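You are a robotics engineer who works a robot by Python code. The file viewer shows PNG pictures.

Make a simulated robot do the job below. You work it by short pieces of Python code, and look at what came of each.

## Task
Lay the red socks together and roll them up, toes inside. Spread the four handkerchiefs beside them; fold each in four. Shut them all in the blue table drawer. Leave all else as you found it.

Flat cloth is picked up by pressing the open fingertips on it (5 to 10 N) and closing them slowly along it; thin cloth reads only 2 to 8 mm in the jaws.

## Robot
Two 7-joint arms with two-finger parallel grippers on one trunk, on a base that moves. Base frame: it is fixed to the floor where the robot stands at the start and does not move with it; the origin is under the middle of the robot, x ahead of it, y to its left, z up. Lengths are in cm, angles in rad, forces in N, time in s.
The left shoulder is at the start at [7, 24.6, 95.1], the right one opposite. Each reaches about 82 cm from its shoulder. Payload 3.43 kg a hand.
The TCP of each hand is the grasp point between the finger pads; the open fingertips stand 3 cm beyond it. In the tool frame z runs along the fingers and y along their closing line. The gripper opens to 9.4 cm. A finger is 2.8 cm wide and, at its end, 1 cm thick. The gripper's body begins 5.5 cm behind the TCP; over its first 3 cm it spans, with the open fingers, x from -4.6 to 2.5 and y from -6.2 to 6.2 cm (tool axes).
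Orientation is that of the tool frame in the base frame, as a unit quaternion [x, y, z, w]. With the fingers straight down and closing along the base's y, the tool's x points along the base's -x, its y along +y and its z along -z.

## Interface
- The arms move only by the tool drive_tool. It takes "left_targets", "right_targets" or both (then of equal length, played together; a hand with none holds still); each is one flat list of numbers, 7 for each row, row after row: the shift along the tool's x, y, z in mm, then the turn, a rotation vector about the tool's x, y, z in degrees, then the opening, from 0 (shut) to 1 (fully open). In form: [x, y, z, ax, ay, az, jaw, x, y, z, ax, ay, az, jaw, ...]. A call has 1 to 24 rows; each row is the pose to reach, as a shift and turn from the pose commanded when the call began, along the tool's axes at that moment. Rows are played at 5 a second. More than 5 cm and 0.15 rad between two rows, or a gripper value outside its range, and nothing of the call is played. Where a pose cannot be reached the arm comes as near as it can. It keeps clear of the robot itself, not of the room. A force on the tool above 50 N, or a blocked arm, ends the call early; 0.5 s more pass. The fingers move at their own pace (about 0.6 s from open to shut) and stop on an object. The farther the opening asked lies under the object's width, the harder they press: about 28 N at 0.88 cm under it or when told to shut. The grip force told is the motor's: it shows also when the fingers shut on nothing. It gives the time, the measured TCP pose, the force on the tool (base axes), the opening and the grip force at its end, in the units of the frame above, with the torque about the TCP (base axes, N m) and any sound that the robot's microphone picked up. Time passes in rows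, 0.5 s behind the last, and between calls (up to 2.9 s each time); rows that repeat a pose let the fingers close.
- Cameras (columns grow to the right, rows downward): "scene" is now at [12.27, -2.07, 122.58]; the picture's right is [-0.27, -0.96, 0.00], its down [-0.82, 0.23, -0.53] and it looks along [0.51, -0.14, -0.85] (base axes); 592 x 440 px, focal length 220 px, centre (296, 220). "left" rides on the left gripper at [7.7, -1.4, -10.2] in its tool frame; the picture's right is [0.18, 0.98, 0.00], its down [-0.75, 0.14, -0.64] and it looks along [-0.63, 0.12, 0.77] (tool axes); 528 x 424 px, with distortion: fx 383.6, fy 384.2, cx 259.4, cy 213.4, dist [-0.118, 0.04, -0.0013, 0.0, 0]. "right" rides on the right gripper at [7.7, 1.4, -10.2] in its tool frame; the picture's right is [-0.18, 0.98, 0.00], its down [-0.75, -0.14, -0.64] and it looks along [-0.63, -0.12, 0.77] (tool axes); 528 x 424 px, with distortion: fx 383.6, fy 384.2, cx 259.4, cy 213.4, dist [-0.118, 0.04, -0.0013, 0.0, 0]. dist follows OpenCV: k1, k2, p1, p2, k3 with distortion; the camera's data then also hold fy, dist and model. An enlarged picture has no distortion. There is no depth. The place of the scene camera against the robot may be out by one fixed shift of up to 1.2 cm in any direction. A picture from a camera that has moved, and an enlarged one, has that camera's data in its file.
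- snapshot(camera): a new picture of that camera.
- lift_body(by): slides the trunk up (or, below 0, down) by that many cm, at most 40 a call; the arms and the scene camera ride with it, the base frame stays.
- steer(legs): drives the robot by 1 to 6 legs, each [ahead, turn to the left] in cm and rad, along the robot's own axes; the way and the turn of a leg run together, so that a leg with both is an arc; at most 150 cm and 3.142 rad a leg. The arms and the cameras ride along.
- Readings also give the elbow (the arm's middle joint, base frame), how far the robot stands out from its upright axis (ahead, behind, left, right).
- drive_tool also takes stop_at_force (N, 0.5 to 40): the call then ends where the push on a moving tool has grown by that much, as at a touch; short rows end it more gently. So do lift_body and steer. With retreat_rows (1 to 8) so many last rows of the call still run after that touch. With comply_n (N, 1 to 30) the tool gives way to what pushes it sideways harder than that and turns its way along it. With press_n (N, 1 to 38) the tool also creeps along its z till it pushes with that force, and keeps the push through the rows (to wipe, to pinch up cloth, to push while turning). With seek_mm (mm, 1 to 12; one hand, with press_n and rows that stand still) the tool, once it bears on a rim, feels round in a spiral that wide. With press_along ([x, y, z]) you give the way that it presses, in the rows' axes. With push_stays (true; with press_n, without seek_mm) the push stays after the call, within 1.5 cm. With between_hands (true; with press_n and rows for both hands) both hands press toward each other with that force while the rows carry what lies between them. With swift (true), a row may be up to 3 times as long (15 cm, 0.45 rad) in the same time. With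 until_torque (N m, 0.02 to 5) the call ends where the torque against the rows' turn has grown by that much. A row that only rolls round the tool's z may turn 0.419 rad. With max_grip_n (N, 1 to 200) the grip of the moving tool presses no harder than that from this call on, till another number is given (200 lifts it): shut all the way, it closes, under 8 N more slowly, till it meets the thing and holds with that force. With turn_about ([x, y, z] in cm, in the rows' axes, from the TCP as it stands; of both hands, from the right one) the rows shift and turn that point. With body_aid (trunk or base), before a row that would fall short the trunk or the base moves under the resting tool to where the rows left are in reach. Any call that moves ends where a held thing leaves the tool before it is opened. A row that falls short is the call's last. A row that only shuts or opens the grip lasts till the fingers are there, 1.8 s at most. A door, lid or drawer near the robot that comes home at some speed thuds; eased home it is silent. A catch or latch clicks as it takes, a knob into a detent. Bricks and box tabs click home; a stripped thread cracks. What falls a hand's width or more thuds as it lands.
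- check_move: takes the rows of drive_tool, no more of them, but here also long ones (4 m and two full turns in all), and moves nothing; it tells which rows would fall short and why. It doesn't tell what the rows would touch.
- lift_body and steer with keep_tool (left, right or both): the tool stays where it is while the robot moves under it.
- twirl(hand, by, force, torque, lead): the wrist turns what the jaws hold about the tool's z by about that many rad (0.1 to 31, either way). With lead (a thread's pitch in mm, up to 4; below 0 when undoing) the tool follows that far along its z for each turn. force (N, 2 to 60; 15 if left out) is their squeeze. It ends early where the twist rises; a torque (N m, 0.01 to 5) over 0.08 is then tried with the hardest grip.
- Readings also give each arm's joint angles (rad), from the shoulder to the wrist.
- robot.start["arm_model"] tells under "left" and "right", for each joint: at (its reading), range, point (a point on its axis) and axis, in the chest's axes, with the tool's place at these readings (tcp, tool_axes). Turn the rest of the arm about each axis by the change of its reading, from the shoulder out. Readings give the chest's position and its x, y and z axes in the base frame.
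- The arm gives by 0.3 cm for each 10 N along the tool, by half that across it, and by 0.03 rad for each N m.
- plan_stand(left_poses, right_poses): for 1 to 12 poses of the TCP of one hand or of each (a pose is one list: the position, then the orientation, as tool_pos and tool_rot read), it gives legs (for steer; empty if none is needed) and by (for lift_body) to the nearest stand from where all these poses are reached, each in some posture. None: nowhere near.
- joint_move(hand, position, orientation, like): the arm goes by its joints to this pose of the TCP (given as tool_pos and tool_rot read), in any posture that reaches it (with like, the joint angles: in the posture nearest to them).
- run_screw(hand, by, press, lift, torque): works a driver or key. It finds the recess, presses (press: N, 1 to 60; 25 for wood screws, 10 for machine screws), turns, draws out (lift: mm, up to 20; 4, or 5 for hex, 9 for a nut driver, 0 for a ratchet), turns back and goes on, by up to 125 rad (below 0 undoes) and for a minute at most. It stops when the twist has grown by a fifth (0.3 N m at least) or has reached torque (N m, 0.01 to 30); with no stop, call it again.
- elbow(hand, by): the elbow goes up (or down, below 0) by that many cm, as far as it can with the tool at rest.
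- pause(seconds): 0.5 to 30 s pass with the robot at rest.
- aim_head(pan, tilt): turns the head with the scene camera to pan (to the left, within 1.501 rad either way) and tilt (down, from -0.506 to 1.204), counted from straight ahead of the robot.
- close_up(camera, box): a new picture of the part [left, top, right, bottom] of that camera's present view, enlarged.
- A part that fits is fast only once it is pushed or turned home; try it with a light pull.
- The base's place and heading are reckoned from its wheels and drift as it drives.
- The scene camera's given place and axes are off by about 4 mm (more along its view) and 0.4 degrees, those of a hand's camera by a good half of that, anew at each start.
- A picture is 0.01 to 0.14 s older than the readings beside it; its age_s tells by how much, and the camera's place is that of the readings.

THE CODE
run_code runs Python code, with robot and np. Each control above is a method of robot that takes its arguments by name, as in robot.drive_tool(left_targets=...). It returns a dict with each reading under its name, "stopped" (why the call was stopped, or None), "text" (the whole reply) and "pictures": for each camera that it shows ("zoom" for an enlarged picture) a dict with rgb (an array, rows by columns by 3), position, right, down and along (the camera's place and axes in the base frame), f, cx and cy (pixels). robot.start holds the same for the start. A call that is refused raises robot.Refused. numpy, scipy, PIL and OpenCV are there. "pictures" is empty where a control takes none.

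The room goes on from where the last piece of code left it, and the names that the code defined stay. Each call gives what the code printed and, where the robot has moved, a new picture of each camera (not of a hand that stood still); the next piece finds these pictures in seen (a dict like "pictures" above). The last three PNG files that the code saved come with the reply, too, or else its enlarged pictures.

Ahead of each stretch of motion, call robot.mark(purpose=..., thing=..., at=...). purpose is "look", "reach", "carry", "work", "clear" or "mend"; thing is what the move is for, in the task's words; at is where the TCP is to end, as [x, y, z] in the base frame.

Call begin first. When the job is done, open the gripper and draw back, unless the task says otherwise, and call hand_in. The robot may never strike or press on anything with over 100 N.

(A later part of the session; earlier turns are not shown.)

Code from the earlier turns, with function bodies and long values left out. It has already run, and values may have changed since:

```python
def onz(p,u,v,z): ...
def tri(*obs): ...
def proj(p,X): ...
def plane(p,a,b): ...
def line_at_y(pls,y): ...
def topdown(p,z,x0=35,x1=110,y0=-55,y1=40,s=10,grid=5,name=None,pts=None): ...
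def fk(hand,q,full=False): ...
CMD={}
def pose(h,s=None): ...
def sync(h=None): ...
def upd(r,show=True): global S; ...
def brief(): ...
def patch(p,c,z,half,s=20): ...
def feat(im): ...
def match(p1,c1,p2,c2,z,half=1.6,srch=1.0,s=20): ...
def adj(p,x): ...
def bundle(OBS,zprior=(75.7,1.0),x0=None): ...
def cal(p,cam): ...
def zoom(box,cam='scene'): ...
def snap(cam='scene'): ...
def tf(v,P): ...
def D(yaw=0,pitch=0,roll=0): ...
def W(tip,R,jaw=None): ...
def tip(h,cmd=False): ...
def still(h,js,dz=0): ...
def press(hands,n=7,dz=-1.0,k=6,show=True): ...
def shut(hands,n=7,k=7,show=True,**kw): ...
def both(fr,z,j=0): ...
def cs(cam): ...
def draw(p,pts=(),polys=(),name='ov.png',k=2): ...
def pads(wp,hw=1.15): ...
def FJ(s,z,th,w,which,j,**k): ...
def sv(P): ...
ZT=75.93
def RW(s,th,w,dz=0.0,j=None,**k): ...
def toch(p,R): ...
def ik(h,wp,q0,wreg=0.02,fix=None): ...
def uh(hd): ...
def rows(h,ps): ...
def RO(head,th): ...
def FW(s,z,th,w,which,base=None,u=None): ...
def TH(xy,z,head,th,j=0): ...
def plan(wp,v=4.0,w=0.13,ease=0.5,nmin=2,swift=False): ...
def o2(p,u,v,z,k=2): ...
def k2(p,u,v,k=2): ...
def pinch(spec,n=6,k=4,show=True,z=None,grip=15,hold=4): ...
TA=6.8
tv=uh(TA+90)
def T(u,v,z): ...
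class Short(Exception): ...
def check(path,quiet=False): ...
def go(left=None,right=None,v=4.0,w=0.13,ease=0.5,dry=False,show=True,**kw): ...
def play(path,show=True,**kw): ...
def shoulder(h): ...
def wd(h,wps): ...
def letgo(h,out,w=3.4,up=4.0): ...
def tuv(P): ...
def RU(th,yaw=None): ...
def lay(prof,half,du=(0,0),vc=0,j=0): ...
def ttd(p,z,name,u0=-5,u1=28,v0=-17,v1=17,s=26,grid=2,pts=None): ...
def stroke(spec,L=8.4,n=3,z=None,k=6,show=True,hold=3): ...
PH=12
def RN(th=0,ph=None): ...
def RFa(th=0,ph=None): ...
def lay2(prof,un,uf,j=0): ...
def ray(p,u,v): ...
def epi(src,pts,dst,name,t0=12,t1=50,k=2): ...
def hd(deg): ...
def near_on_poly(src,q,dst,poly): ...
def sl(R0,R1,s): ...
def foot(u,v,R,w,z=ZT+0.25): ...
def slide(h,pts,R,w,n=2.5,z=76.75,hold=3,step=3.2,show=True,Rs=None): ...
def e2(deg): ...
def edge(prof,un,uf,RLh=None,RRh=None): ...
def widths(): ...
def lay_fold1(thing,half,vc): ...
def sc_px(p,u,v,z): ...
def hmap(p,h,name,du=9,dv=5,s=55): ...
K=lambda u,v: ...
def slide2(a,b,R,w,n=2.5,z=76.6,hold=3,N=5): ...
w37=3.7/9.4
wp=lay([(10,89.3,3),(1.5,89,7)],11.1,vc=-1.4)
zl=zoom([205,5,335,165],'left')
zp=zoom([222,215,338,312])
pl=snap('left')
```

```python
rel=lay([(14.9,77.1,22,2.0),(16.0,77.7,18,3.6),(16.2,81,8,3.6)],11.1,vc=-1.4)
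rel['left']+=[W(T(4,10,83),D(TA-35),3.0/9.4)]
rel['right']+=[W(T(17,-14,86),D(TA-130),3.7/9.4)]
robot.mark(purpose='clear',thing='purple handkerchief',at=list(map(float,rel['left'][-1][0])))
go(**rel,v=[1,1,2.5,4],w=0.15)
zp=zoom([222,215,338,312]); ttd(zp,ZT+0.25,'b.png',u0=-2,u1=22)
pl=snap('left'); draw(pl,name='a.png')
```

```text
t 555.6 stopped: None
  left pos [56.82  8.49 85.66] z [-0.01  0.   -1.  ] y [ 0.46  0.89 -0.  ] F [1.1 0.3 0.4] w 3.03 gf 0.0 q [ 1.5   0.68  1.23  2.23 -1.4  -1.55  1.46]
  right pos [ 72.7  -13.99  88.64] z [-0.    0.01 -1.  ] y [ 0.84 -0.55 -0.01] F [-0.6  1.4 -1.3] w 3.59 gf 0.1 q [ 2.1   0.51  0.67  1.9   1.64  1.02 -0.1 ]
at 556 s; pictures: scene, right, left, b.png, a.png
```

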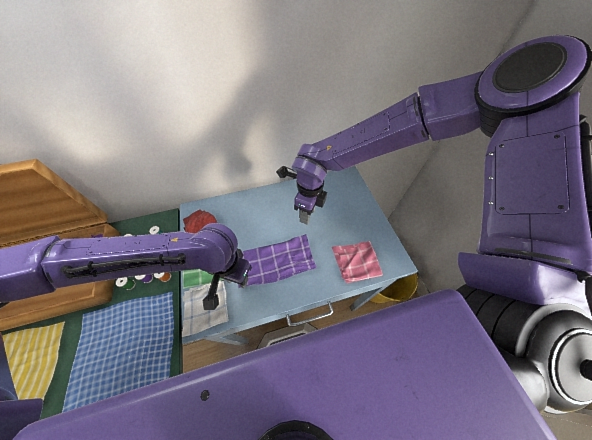

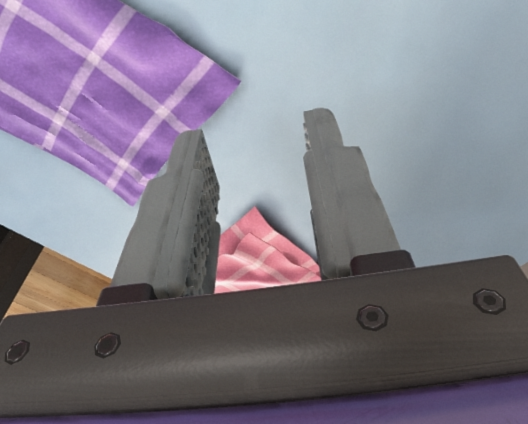

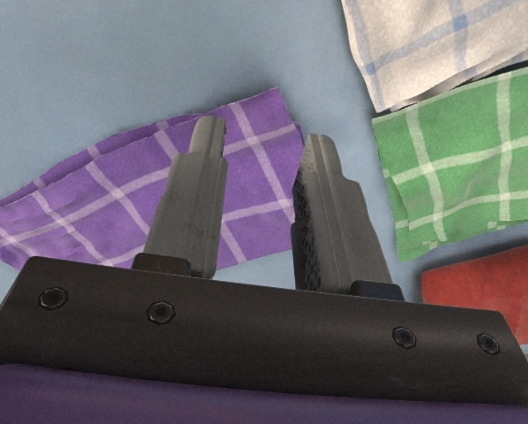

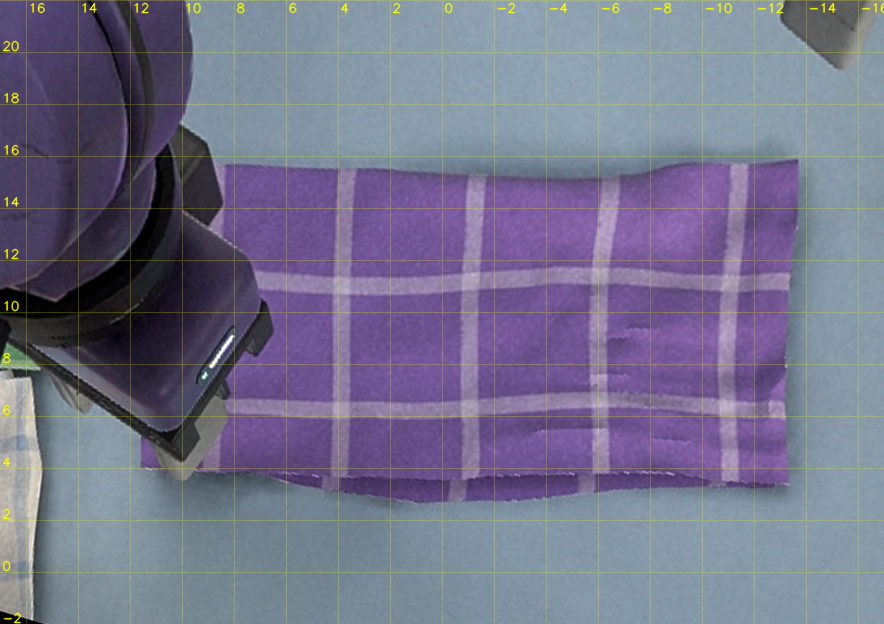

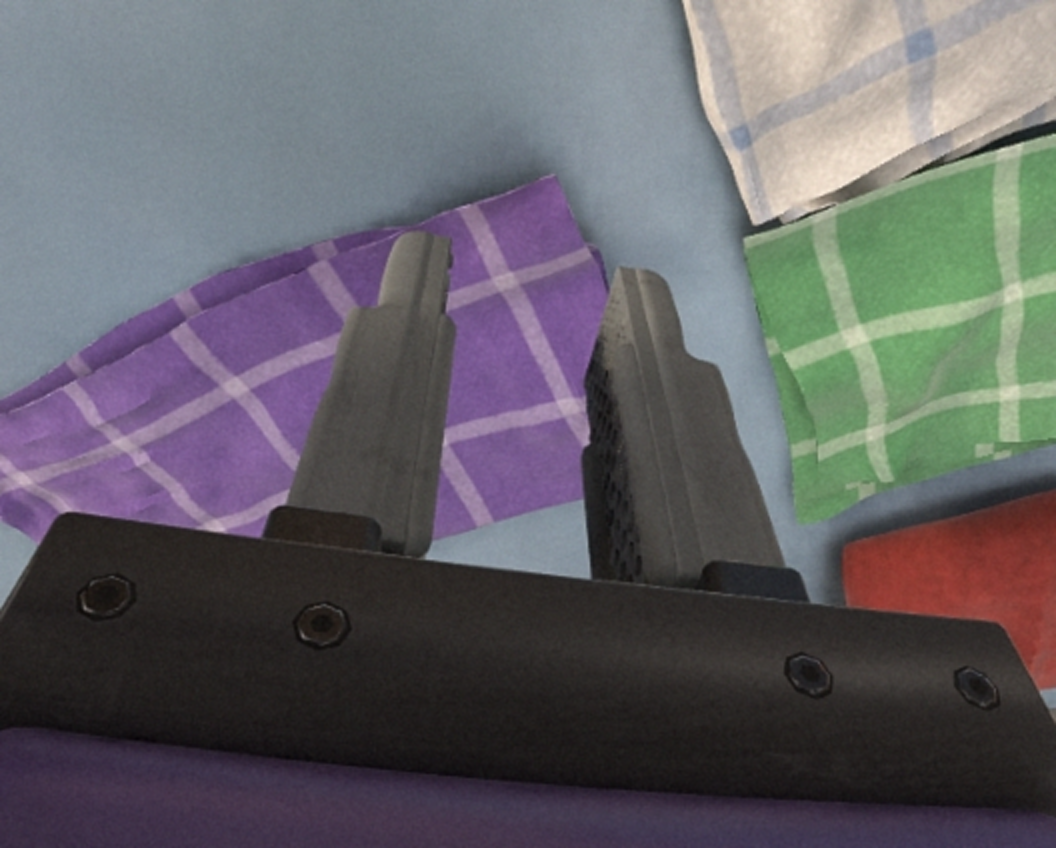

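```python
robot.mark(purpose='mend',thing='purple handkerchief',at=list(map(float,T(3.4,9.1,80.6))))
Rc=D(TA,0,0)
go(left=[W(T(3.4,9.3,80),D(TA-8),3.0/9.4),W(T(3.35,9.1,77.8),Rc,3.0/9.4)],v=[2.5,1.5],w=0.15)
pl=snap('left'); draw(pl,polys=foot(3.35,9.1,Rc,3.0),name='a.png')
hmap(pl,'left','b.png',du=5,dv=6)
```

```text
t 557.3 stopped: None
  left pos [56.34  7.52 80.46] z [-0.01  0.   -1.  ] y [-0.12  0.99  0.  ] F [1.2 0.5 0.6] w 3.03 gf 0.0 q [ 1.41  0.6   1.15  2.14 -1.55 -1.46  2.07]
  right pos [ 72.71 -13.98  88.62] z [-0.    0.01 -1.  ] y [ 0.84 -0.55 -0.01] F [-0.9  1.4 -1. ] w 3.59 gf 0.1 q [ 2.1   0.51  0.67  1.9   1.64  1.02 -0.11]
at 557 s; pictures: scene, left, a.png, b.png
```

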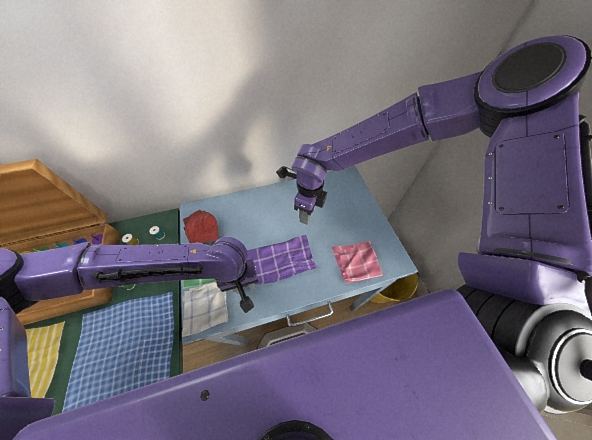

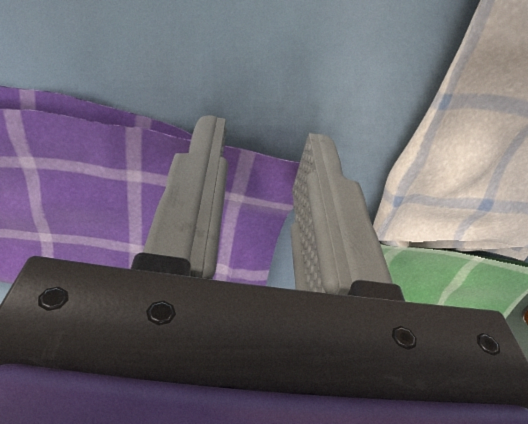

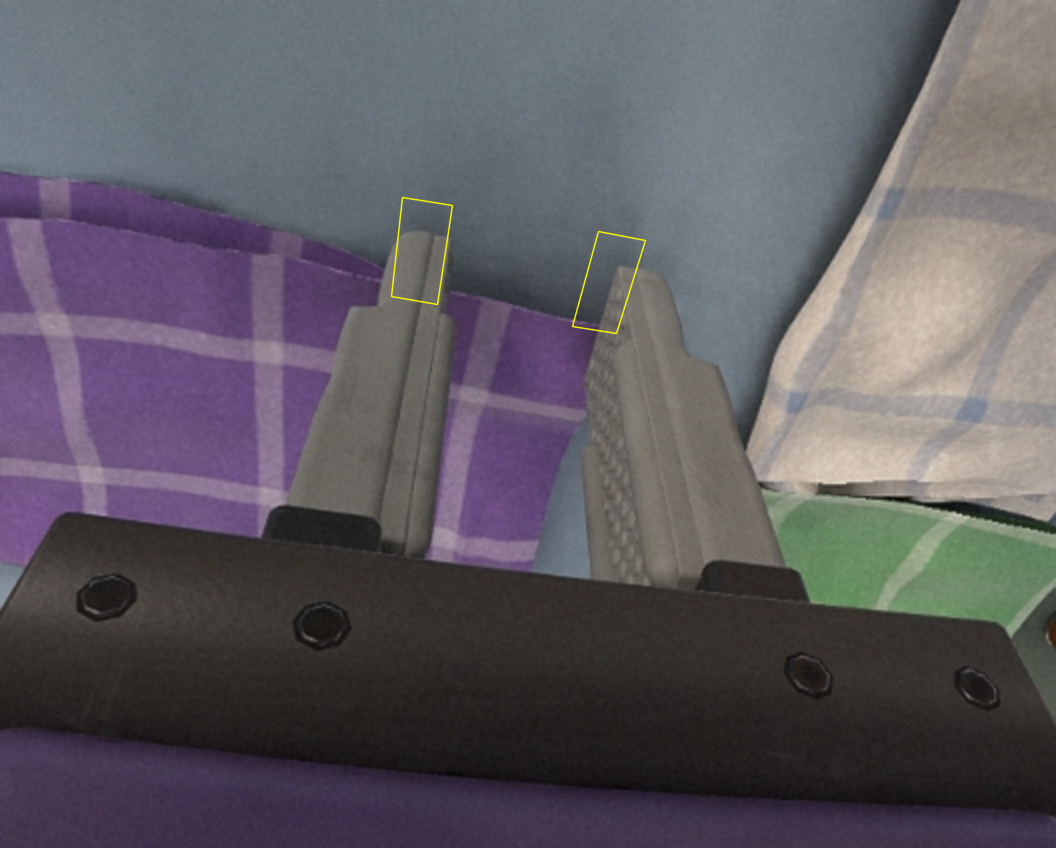

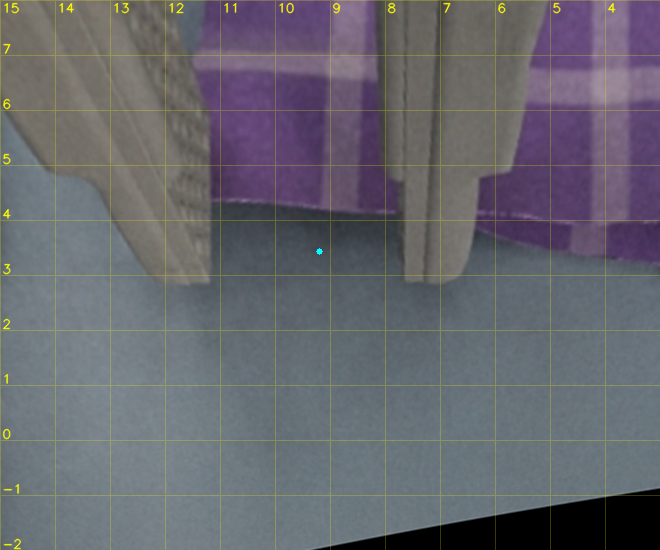

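```python
pinch({'left':(T(3.6,9.05,0),Rc,3.0,(-1.3*tv)[:2])},n=8,k=5,z=ZT+0.75)
print(widths())
if widths()[0]>0.1:
    go(left=[W(T(3.9,7.5,78.5),Rc,0),W(T(4.9,6.9,81),Rc,0)],v=[2,2])
pl=snap('left'); draw(pl,name='a.png')
pr=snap('right'); 
zp=zoom([222,240,290,300]); draw(zp,name='b.png')
```

```text
t 560.3 stopped: None
  left pos [56.73  6.16 79.1 ] z [ 0.  0. -1.] y [-0.12  0.99  0.  ] F [1.1 2.2 6.6] w 0.22 gf 14.1 q [ 1.39  0.54  1.14  2.09 -1.58 -1.43  2.08]
  right pos [ 72.66 -13.99  88.64] z [-0.    0.01 -1.  ] y [ 0.84 -0.55 -0.01] F [-0.4  1.  -1.1] w 3.59 gf 0.1 q [ 2.1   0.51  0.67  1.9   1.63  1.02 -0.11]
(0.22, 3.59)
t 561.6 stopped: None
  left pos [58.06  5.42 83.77] z [-0.01  0.   -1.  ] y [-0.12  0.99  0.  ] F [0.4 0.7 0.3] w 0.22 gf 14.2 q [ 1.49  0.53  1.2   2.11 -1.41 -1.5   2.07]
  right pos [ 72.67 -13.98  88.65] z [-0.    0.01 -1.  ] y [ 0.84 -0.55 -0.01] F [-0.4  1.1 -1. ] w 3.59 gf 0.0 q [ 2.1   0.51  0.67  1.9   1.64  1.02 -0.11]
at 562 s; pictures: scene, left, a.png, b.png
```

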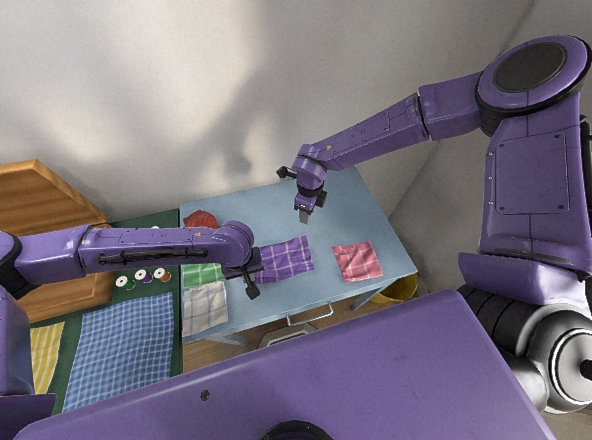

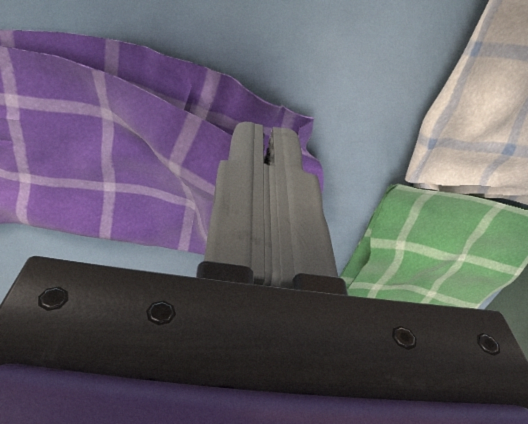

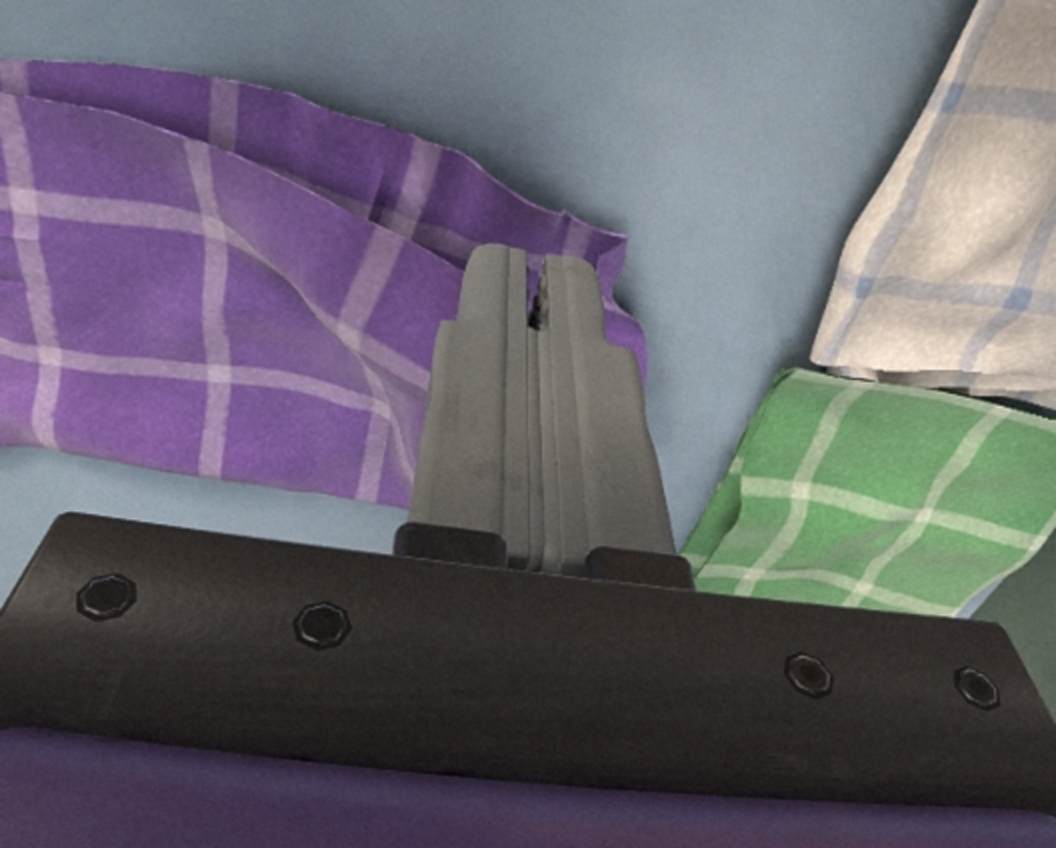

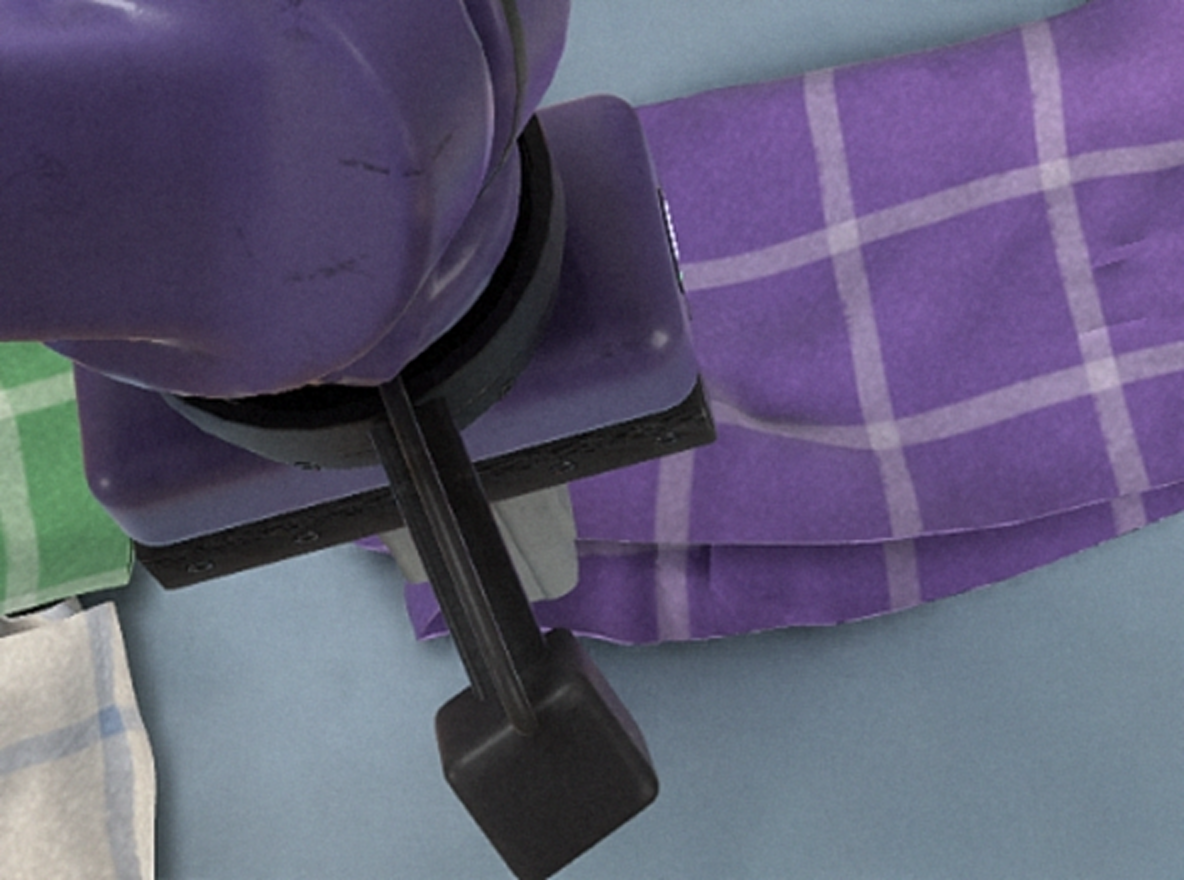

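```python
print(PH)
robot.mark(purpose='mend',thing='purple handkerchief',at=list(map(float,T(3.5,7.8,79.5))))
go(left=[W(T(3.9,7.5,78.3),Rc,0),W(T(3.5,7.8,76.45),Rc,0)],v=[2,1.2],show=False)
Lw=letgo('left',tv,3.2,3.0)
Lw+=[W(T(3.6,3,81.5),RN(0,PH*0.7),3.7/9.4),W(T(3.9,-1.1,79.5),RN(),3.7/9.4)]
hold=CMD['right']
Rw=[W(T(16.8,-13,85.8),D(TA-134),w37),W(T(16.5,-11,85),D(TA-142),w37),W(T(16,-8,83.5),D(TA-156,2),w37),W(T(15,-3.5,81),D(TA-172,PH*0.7),w37),W(T(14.2,-1.3,78.5),RFa(),w37)]
robot.mark(purpose='reach',thing='purple handkerchief',at=list(map(float,Lw[-1][0])))
go(left=Lw,right=Rw,v=[1,1,2.5,3,2],w=0.15)
pl=snap('left');pr=snap('right')
ttd(pl,ZT+0.25,'a.png',u0=-1,u1=18,v0=-16,v1=14,s=34,grid=1,pts=[tuv(tip('left'))])
ttd(pr,ZT+0.25,'b.png',u0=-1,u1=18,v0=-16,v1=14,s=34,grid=1,pts=[tuv(tip('right'))])
zp=zoom([222,215,338,312]); ttd(zp,ZT+0.25,'c.png',u0=-1,u1=18,v0=-16,v1=14,s=34,grid=1)
```

```text
12
t 566.1 stopped: None
  left pos [57.38 -2.68 82.24] z [ 0.2   0.02 -0.98] y [-0.12  0.99 -0.  ] F [ 0.5 -0.2 -0.4] w 3.51 gf 0.0 q [ 1.45  0.21  1.17  2.03 -1.62 -1.56  2.41]
  right pos [68.96 -1.57 81.11] z [-0.21 -0.02 -0.98] y [ 0.12 -0.99 -0.  ] F [-0.5  0.6 -0.6] w 3.59 gf 0.1 q [1.77 0.12 0.8  1.52 1.83 1.11 0.73]
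at 566 s; pictures: scene, right, left, a.png, b.png, c.png
```

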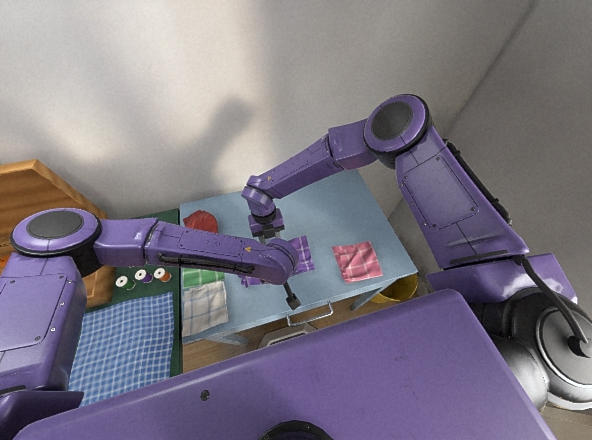

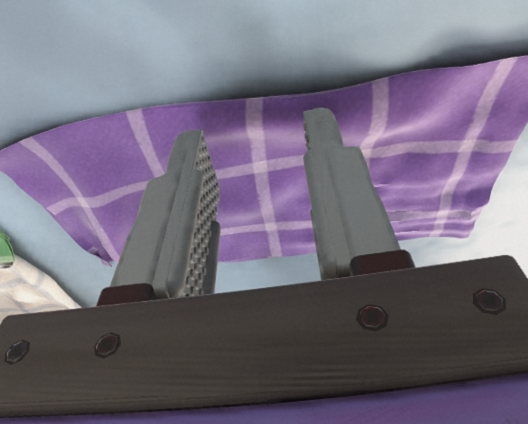

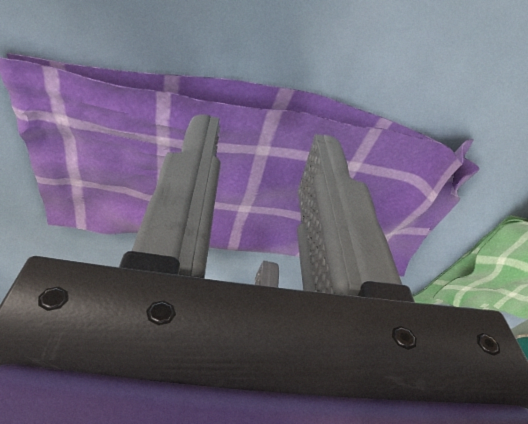

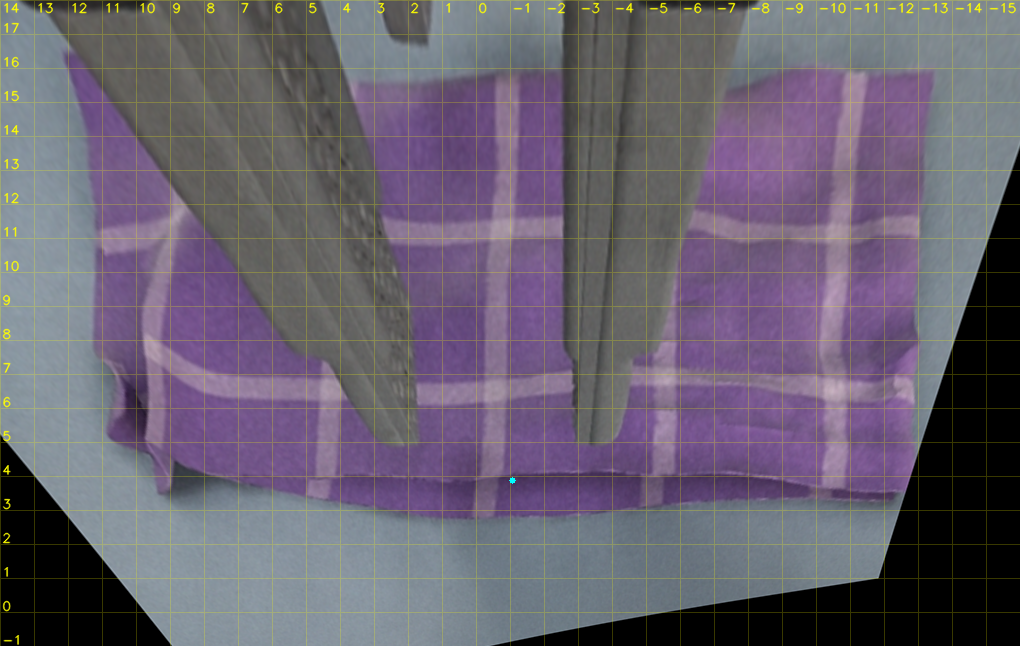

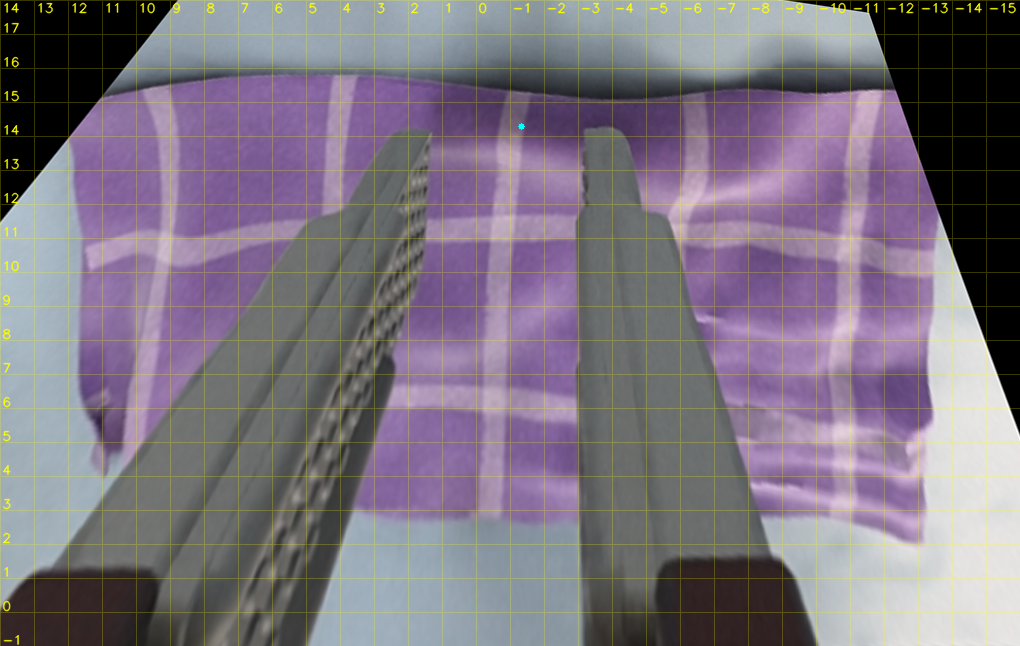

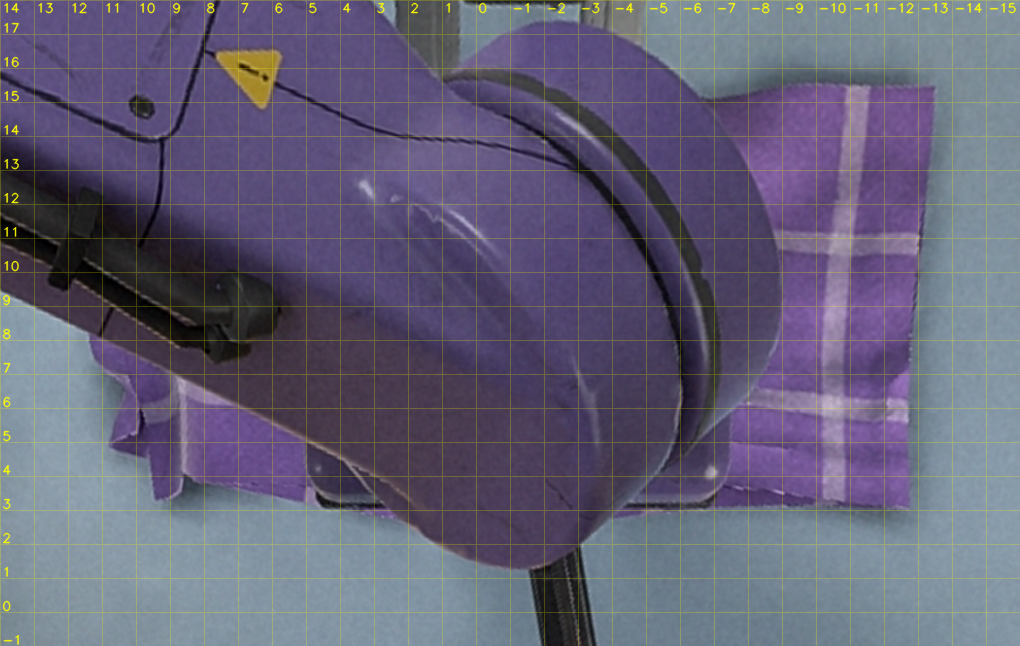

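```python
zl=zoom([400,110,510,220],'left'); draw(zl,name='a.png')
zr=zoom([60,200,160,290],'right'); draw(zr,name='b.png')
zs=zoom([228,265,264,295]); draw(zs,name='c.png')
```

```text
at 566 s; pictures: a.png, b.png, c.png
```

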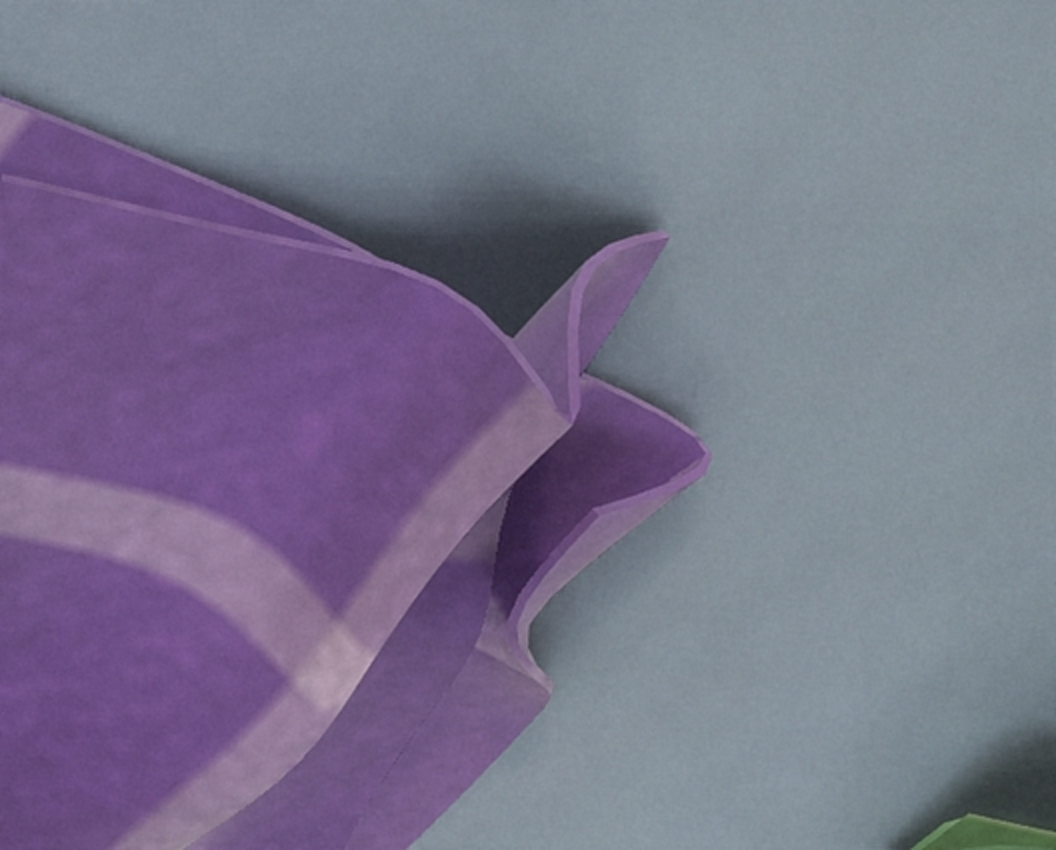

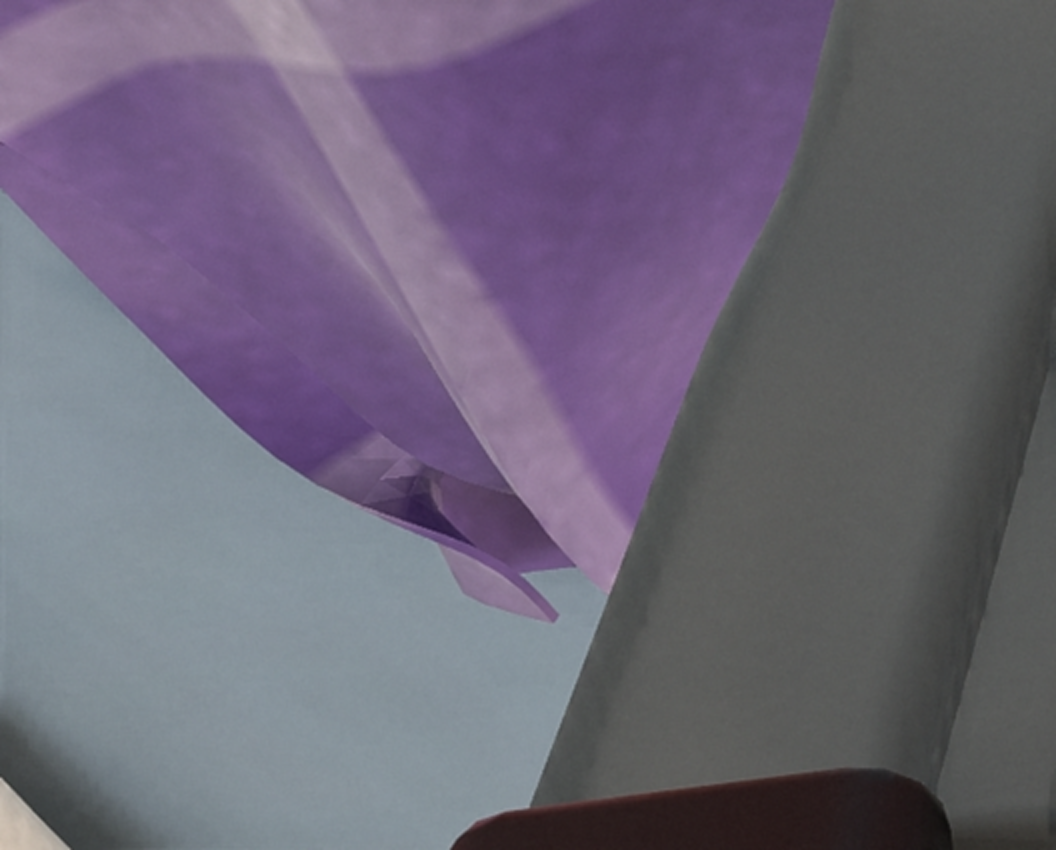

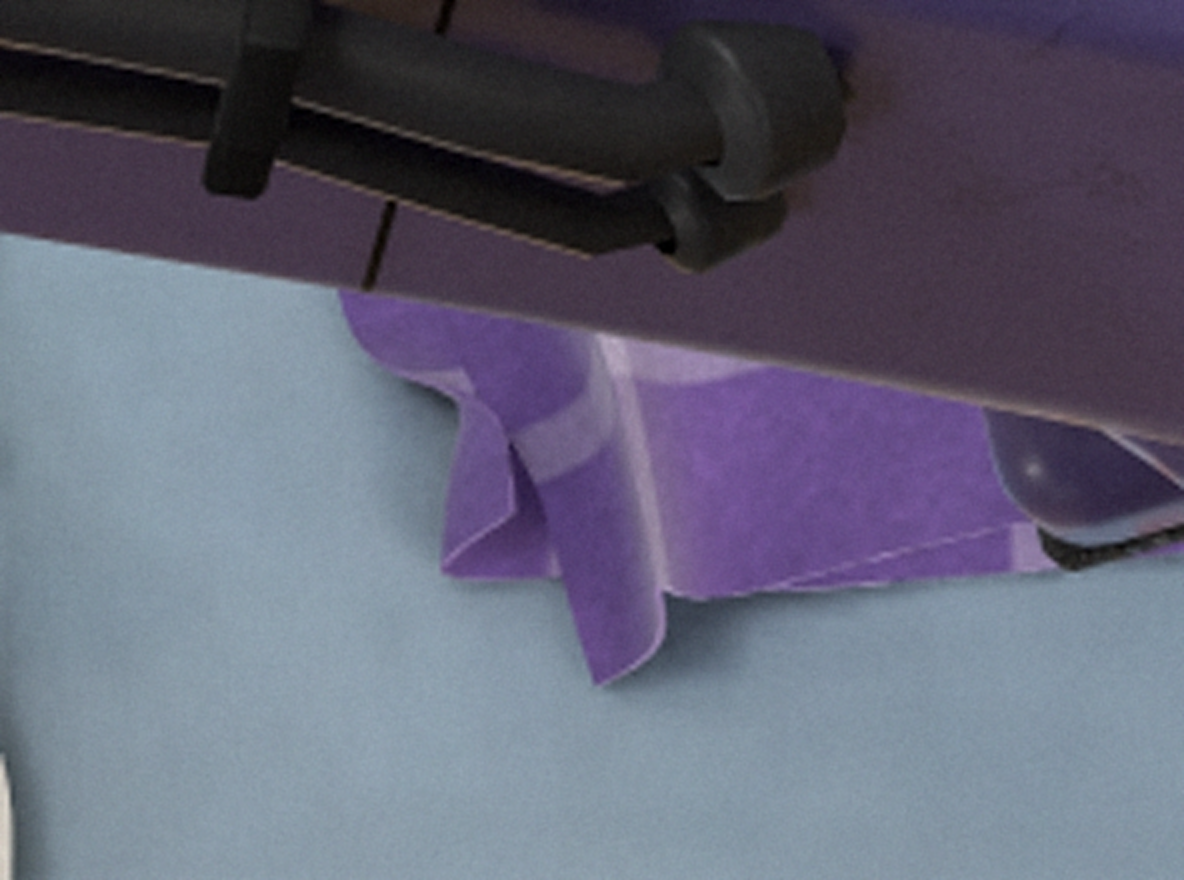

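```python
robot.mark(purpose='reach',thing='purple handkerchief',at=list(map(float,T(14.7,-0.9,79))))
go(right=[W(T(14.1,-0.9,77.3),RFa(),w37)],left=[W(T(3.95,-0.2,78.2),RN(),w37)],v=[1.5],show=False)
pinch({'right':(T(14.1,-0.9,0),RFa(),3.7,(0,0))},n=8,k=5,z=ZT+0.7)
print(widths())
pl=snap('left');pr=snap('right')
ttd(pl,ZT+0.25,'a.png',u0=-1,u1=18,v0=-16,v1=14,s=34,grid=1,pts=[tuv(tip('left'))])
ttd(pr,ZT+0.25,'b.png',u0=-1,u1=18,v0=-16,v1=14,s=34,grid=1,pts=[tuv(tip('right'))])
```

```text
t 575.6 stopped: None
  left pos [57.25 -1.82 80.9 ] z [ 0.2   0.02 -0.98] y [-0.12  0.99 -0.  ] F [ 0.1 -0.6 -0.4] w 3.51 gf 0.0 q [ 1.43  0.23  1.13  2.03 -1.67 -1.53  2.4 ]
  right pos [68.75 -1.09 79.24] z [-0.21 -0.02 -0.98] y [ 0.12 -0.99 -0.01] F [-1.1 -0.6  9. ] w 0.33 gf 14.1 q [1.72 0.1  0.8  1.47 1.81 1.09 0.74]
(3.51, 0.33)
at 576 s; pictures: scene, right, left, a.png, b.png
```

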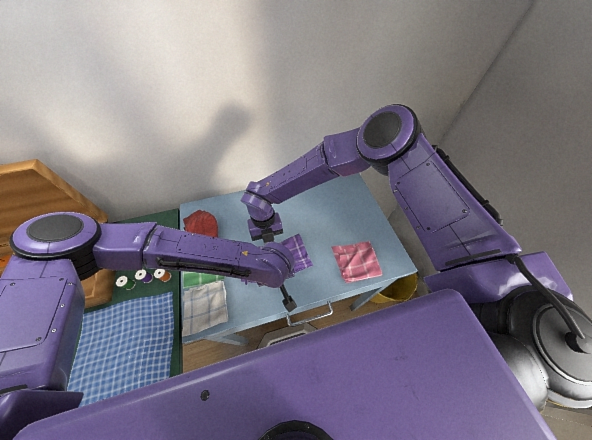

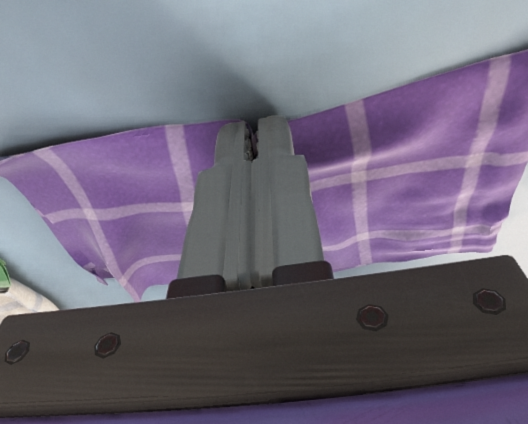

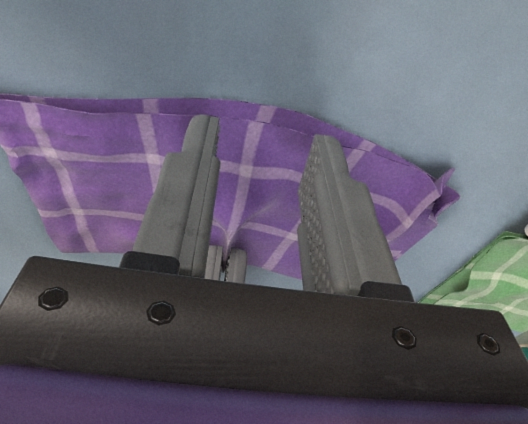

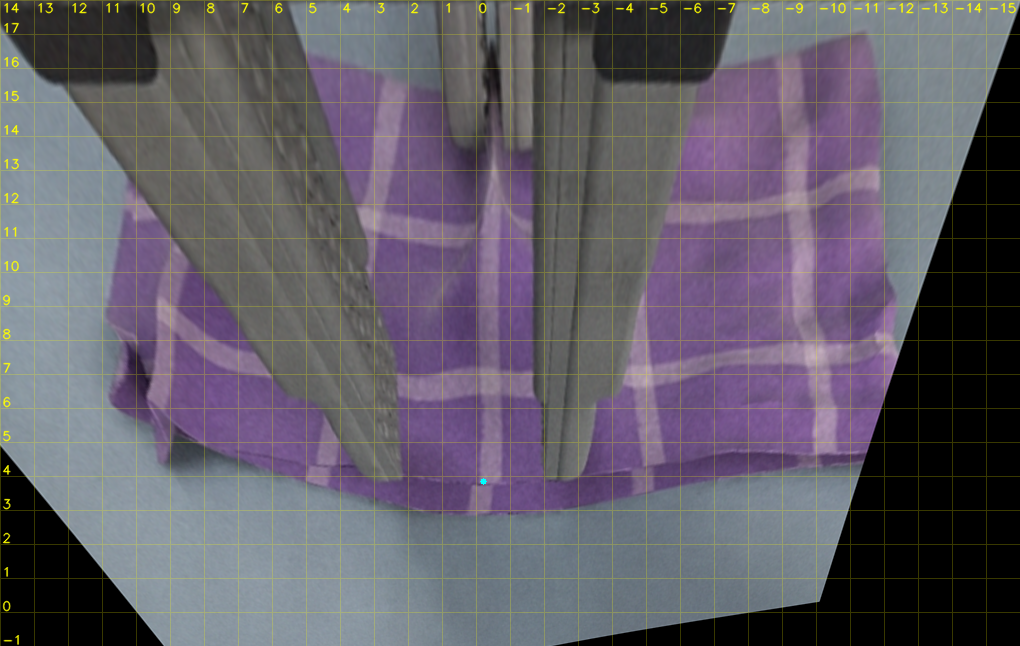

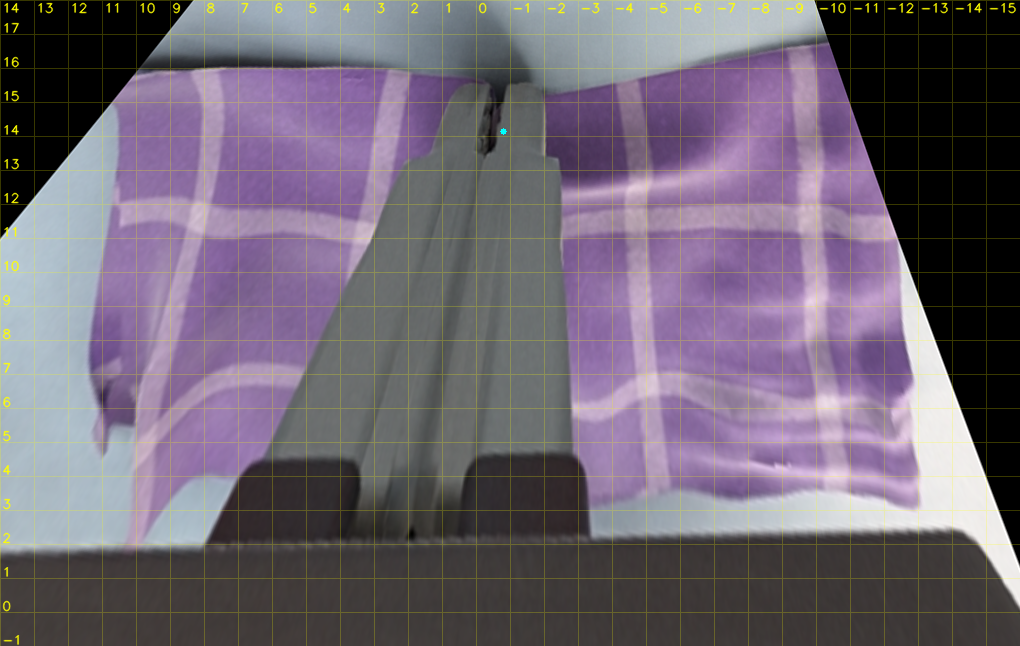

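```python
robot.mark(purpose='reach',thing='purple handkerchief',at=list(map(float,T(3.5,-0.25,79))))
go(left=[W(T(4.15,-0.25,77.1),RN(),w37)],v=[1.5],show=False)
pinch({'left':(T(4.15,-0.25,0),RN(),3.7,(0,0))},n=9,k=6,z=ZT+0.65)
print(widths())
pl=snap('left');pr=snap('right')
draw(pl,name='a.png')
ttd(pl,ZT+0.25,'b.png',u0=-1,u1=18,v0=-16,v1=14,s=34,grid=1,pts=[tuv(tip('left'))])
print(tuv(tip('left')),tuv(tip('right')))
```

```text
t 580.7 stopped: None
  left pos [57.47 -1.81 79.21] z [ 0.2   0.02 -0.98] y [-0.11  0.99 -0.  ] F [ 0.7  0.8 10.3] w 0.33 gf 15.1 q [ 1.4   0.23  1.12  1.99 -1.71 -1.51  2.38]
  right pos [68.73 -1.06 79.24] z [-0.21 -0.02 -0.98] y [ 0.12 -0.99 -0.01] F [-0.5 -0.2  7.8] w 0.33 gf 14.2 q [1.72 0.1  0.8  1.47 1.81 1.09 0.74]
(0.33, 0.33)
[ 4.08 -0.23 76.27] [14.11 -0.79 76.31]
at 581 s; pictures: scene, left, a.png, b.png
```

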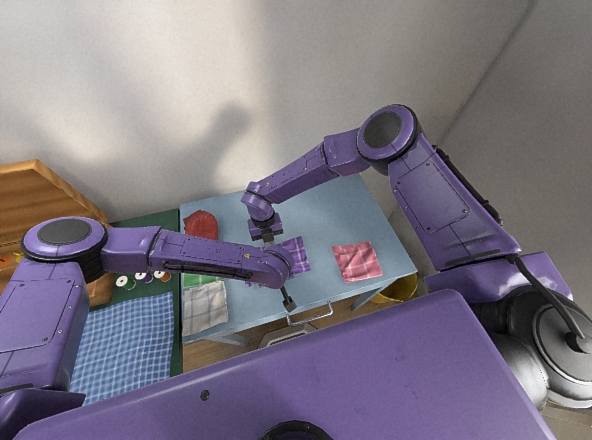

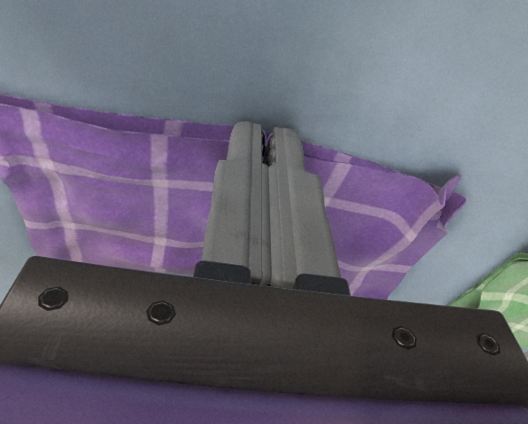

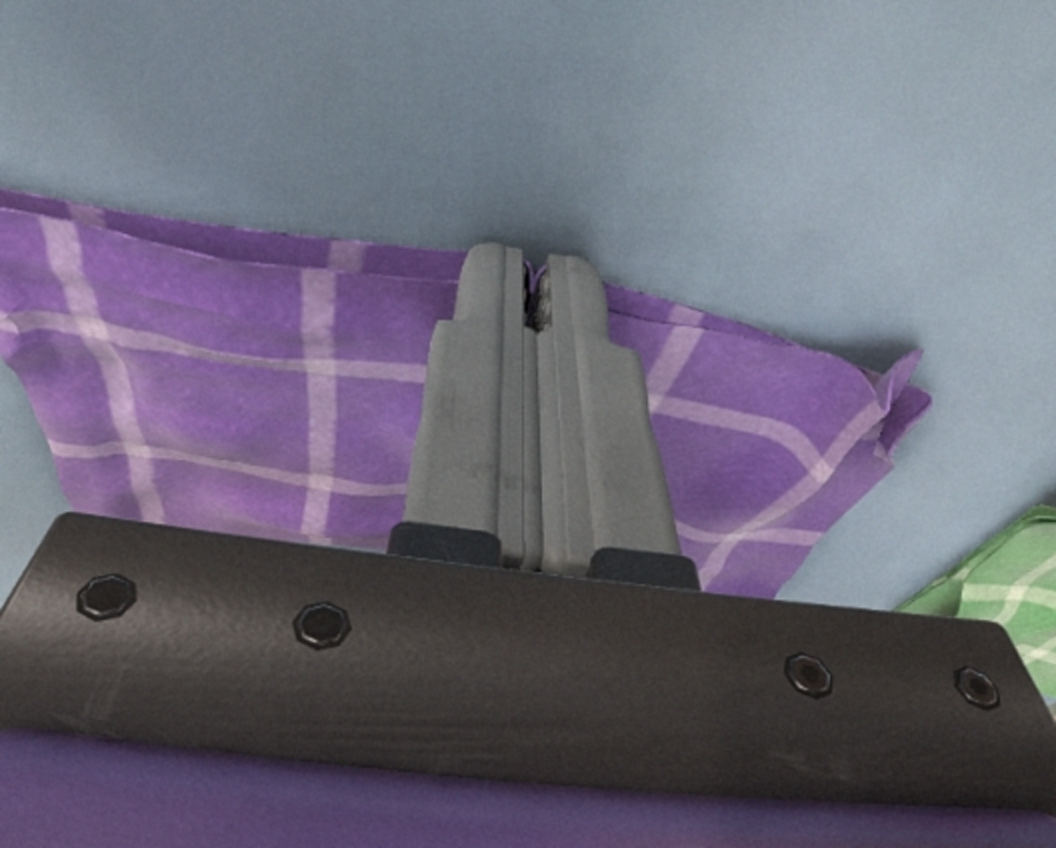

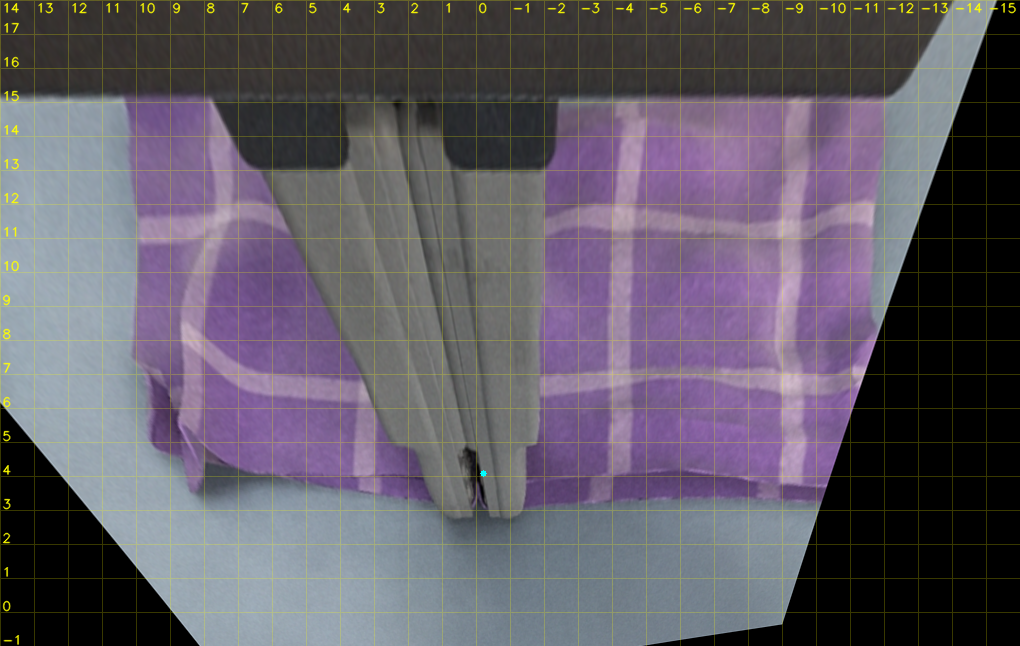

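```python
robot.mark(purpose='work',thing='purple handkerchief',at=list(map(float,T(3.5,-0.5,91.6))))
go(**lay2([(-0.5,79.3),(-0.5,85.5),(-0.5,88.7)],4.1,14.15),v=[2.5,3.5,2.5])
print(widths())
zl=zoom([150,0,400,200],'left'); draw(zl,name='a.png')
zr=zoom([130,0,380,200],'right'); draw(zr,name='b.png')
```

```text
t 583.3 stopped: None
  left pos [57.62 -2.08 91.27] z [ 0.2   0.02 -0.98] y [-0.11  0.99 -0.  ] F [ 0.1 -0.8 -0.5] w 0.33 gf 15.2 q [ 1.67  0.27  1.3   2.15 -1.33 -1.66  2.42]
  right pos [68.77 -0.83 91.27] z [-0.21 -0.02 -0.98] y [ 0.12 -0.99 -0.  ] F [-0.8  1.  -1. ] w 0.3 gf 13.6 q [2.   0.18 0.89 1.64 1.89 1.3  0.69]
(0.33, 0.3)
at 584 s; pictures: scene, right, left, a.png, b.png
```

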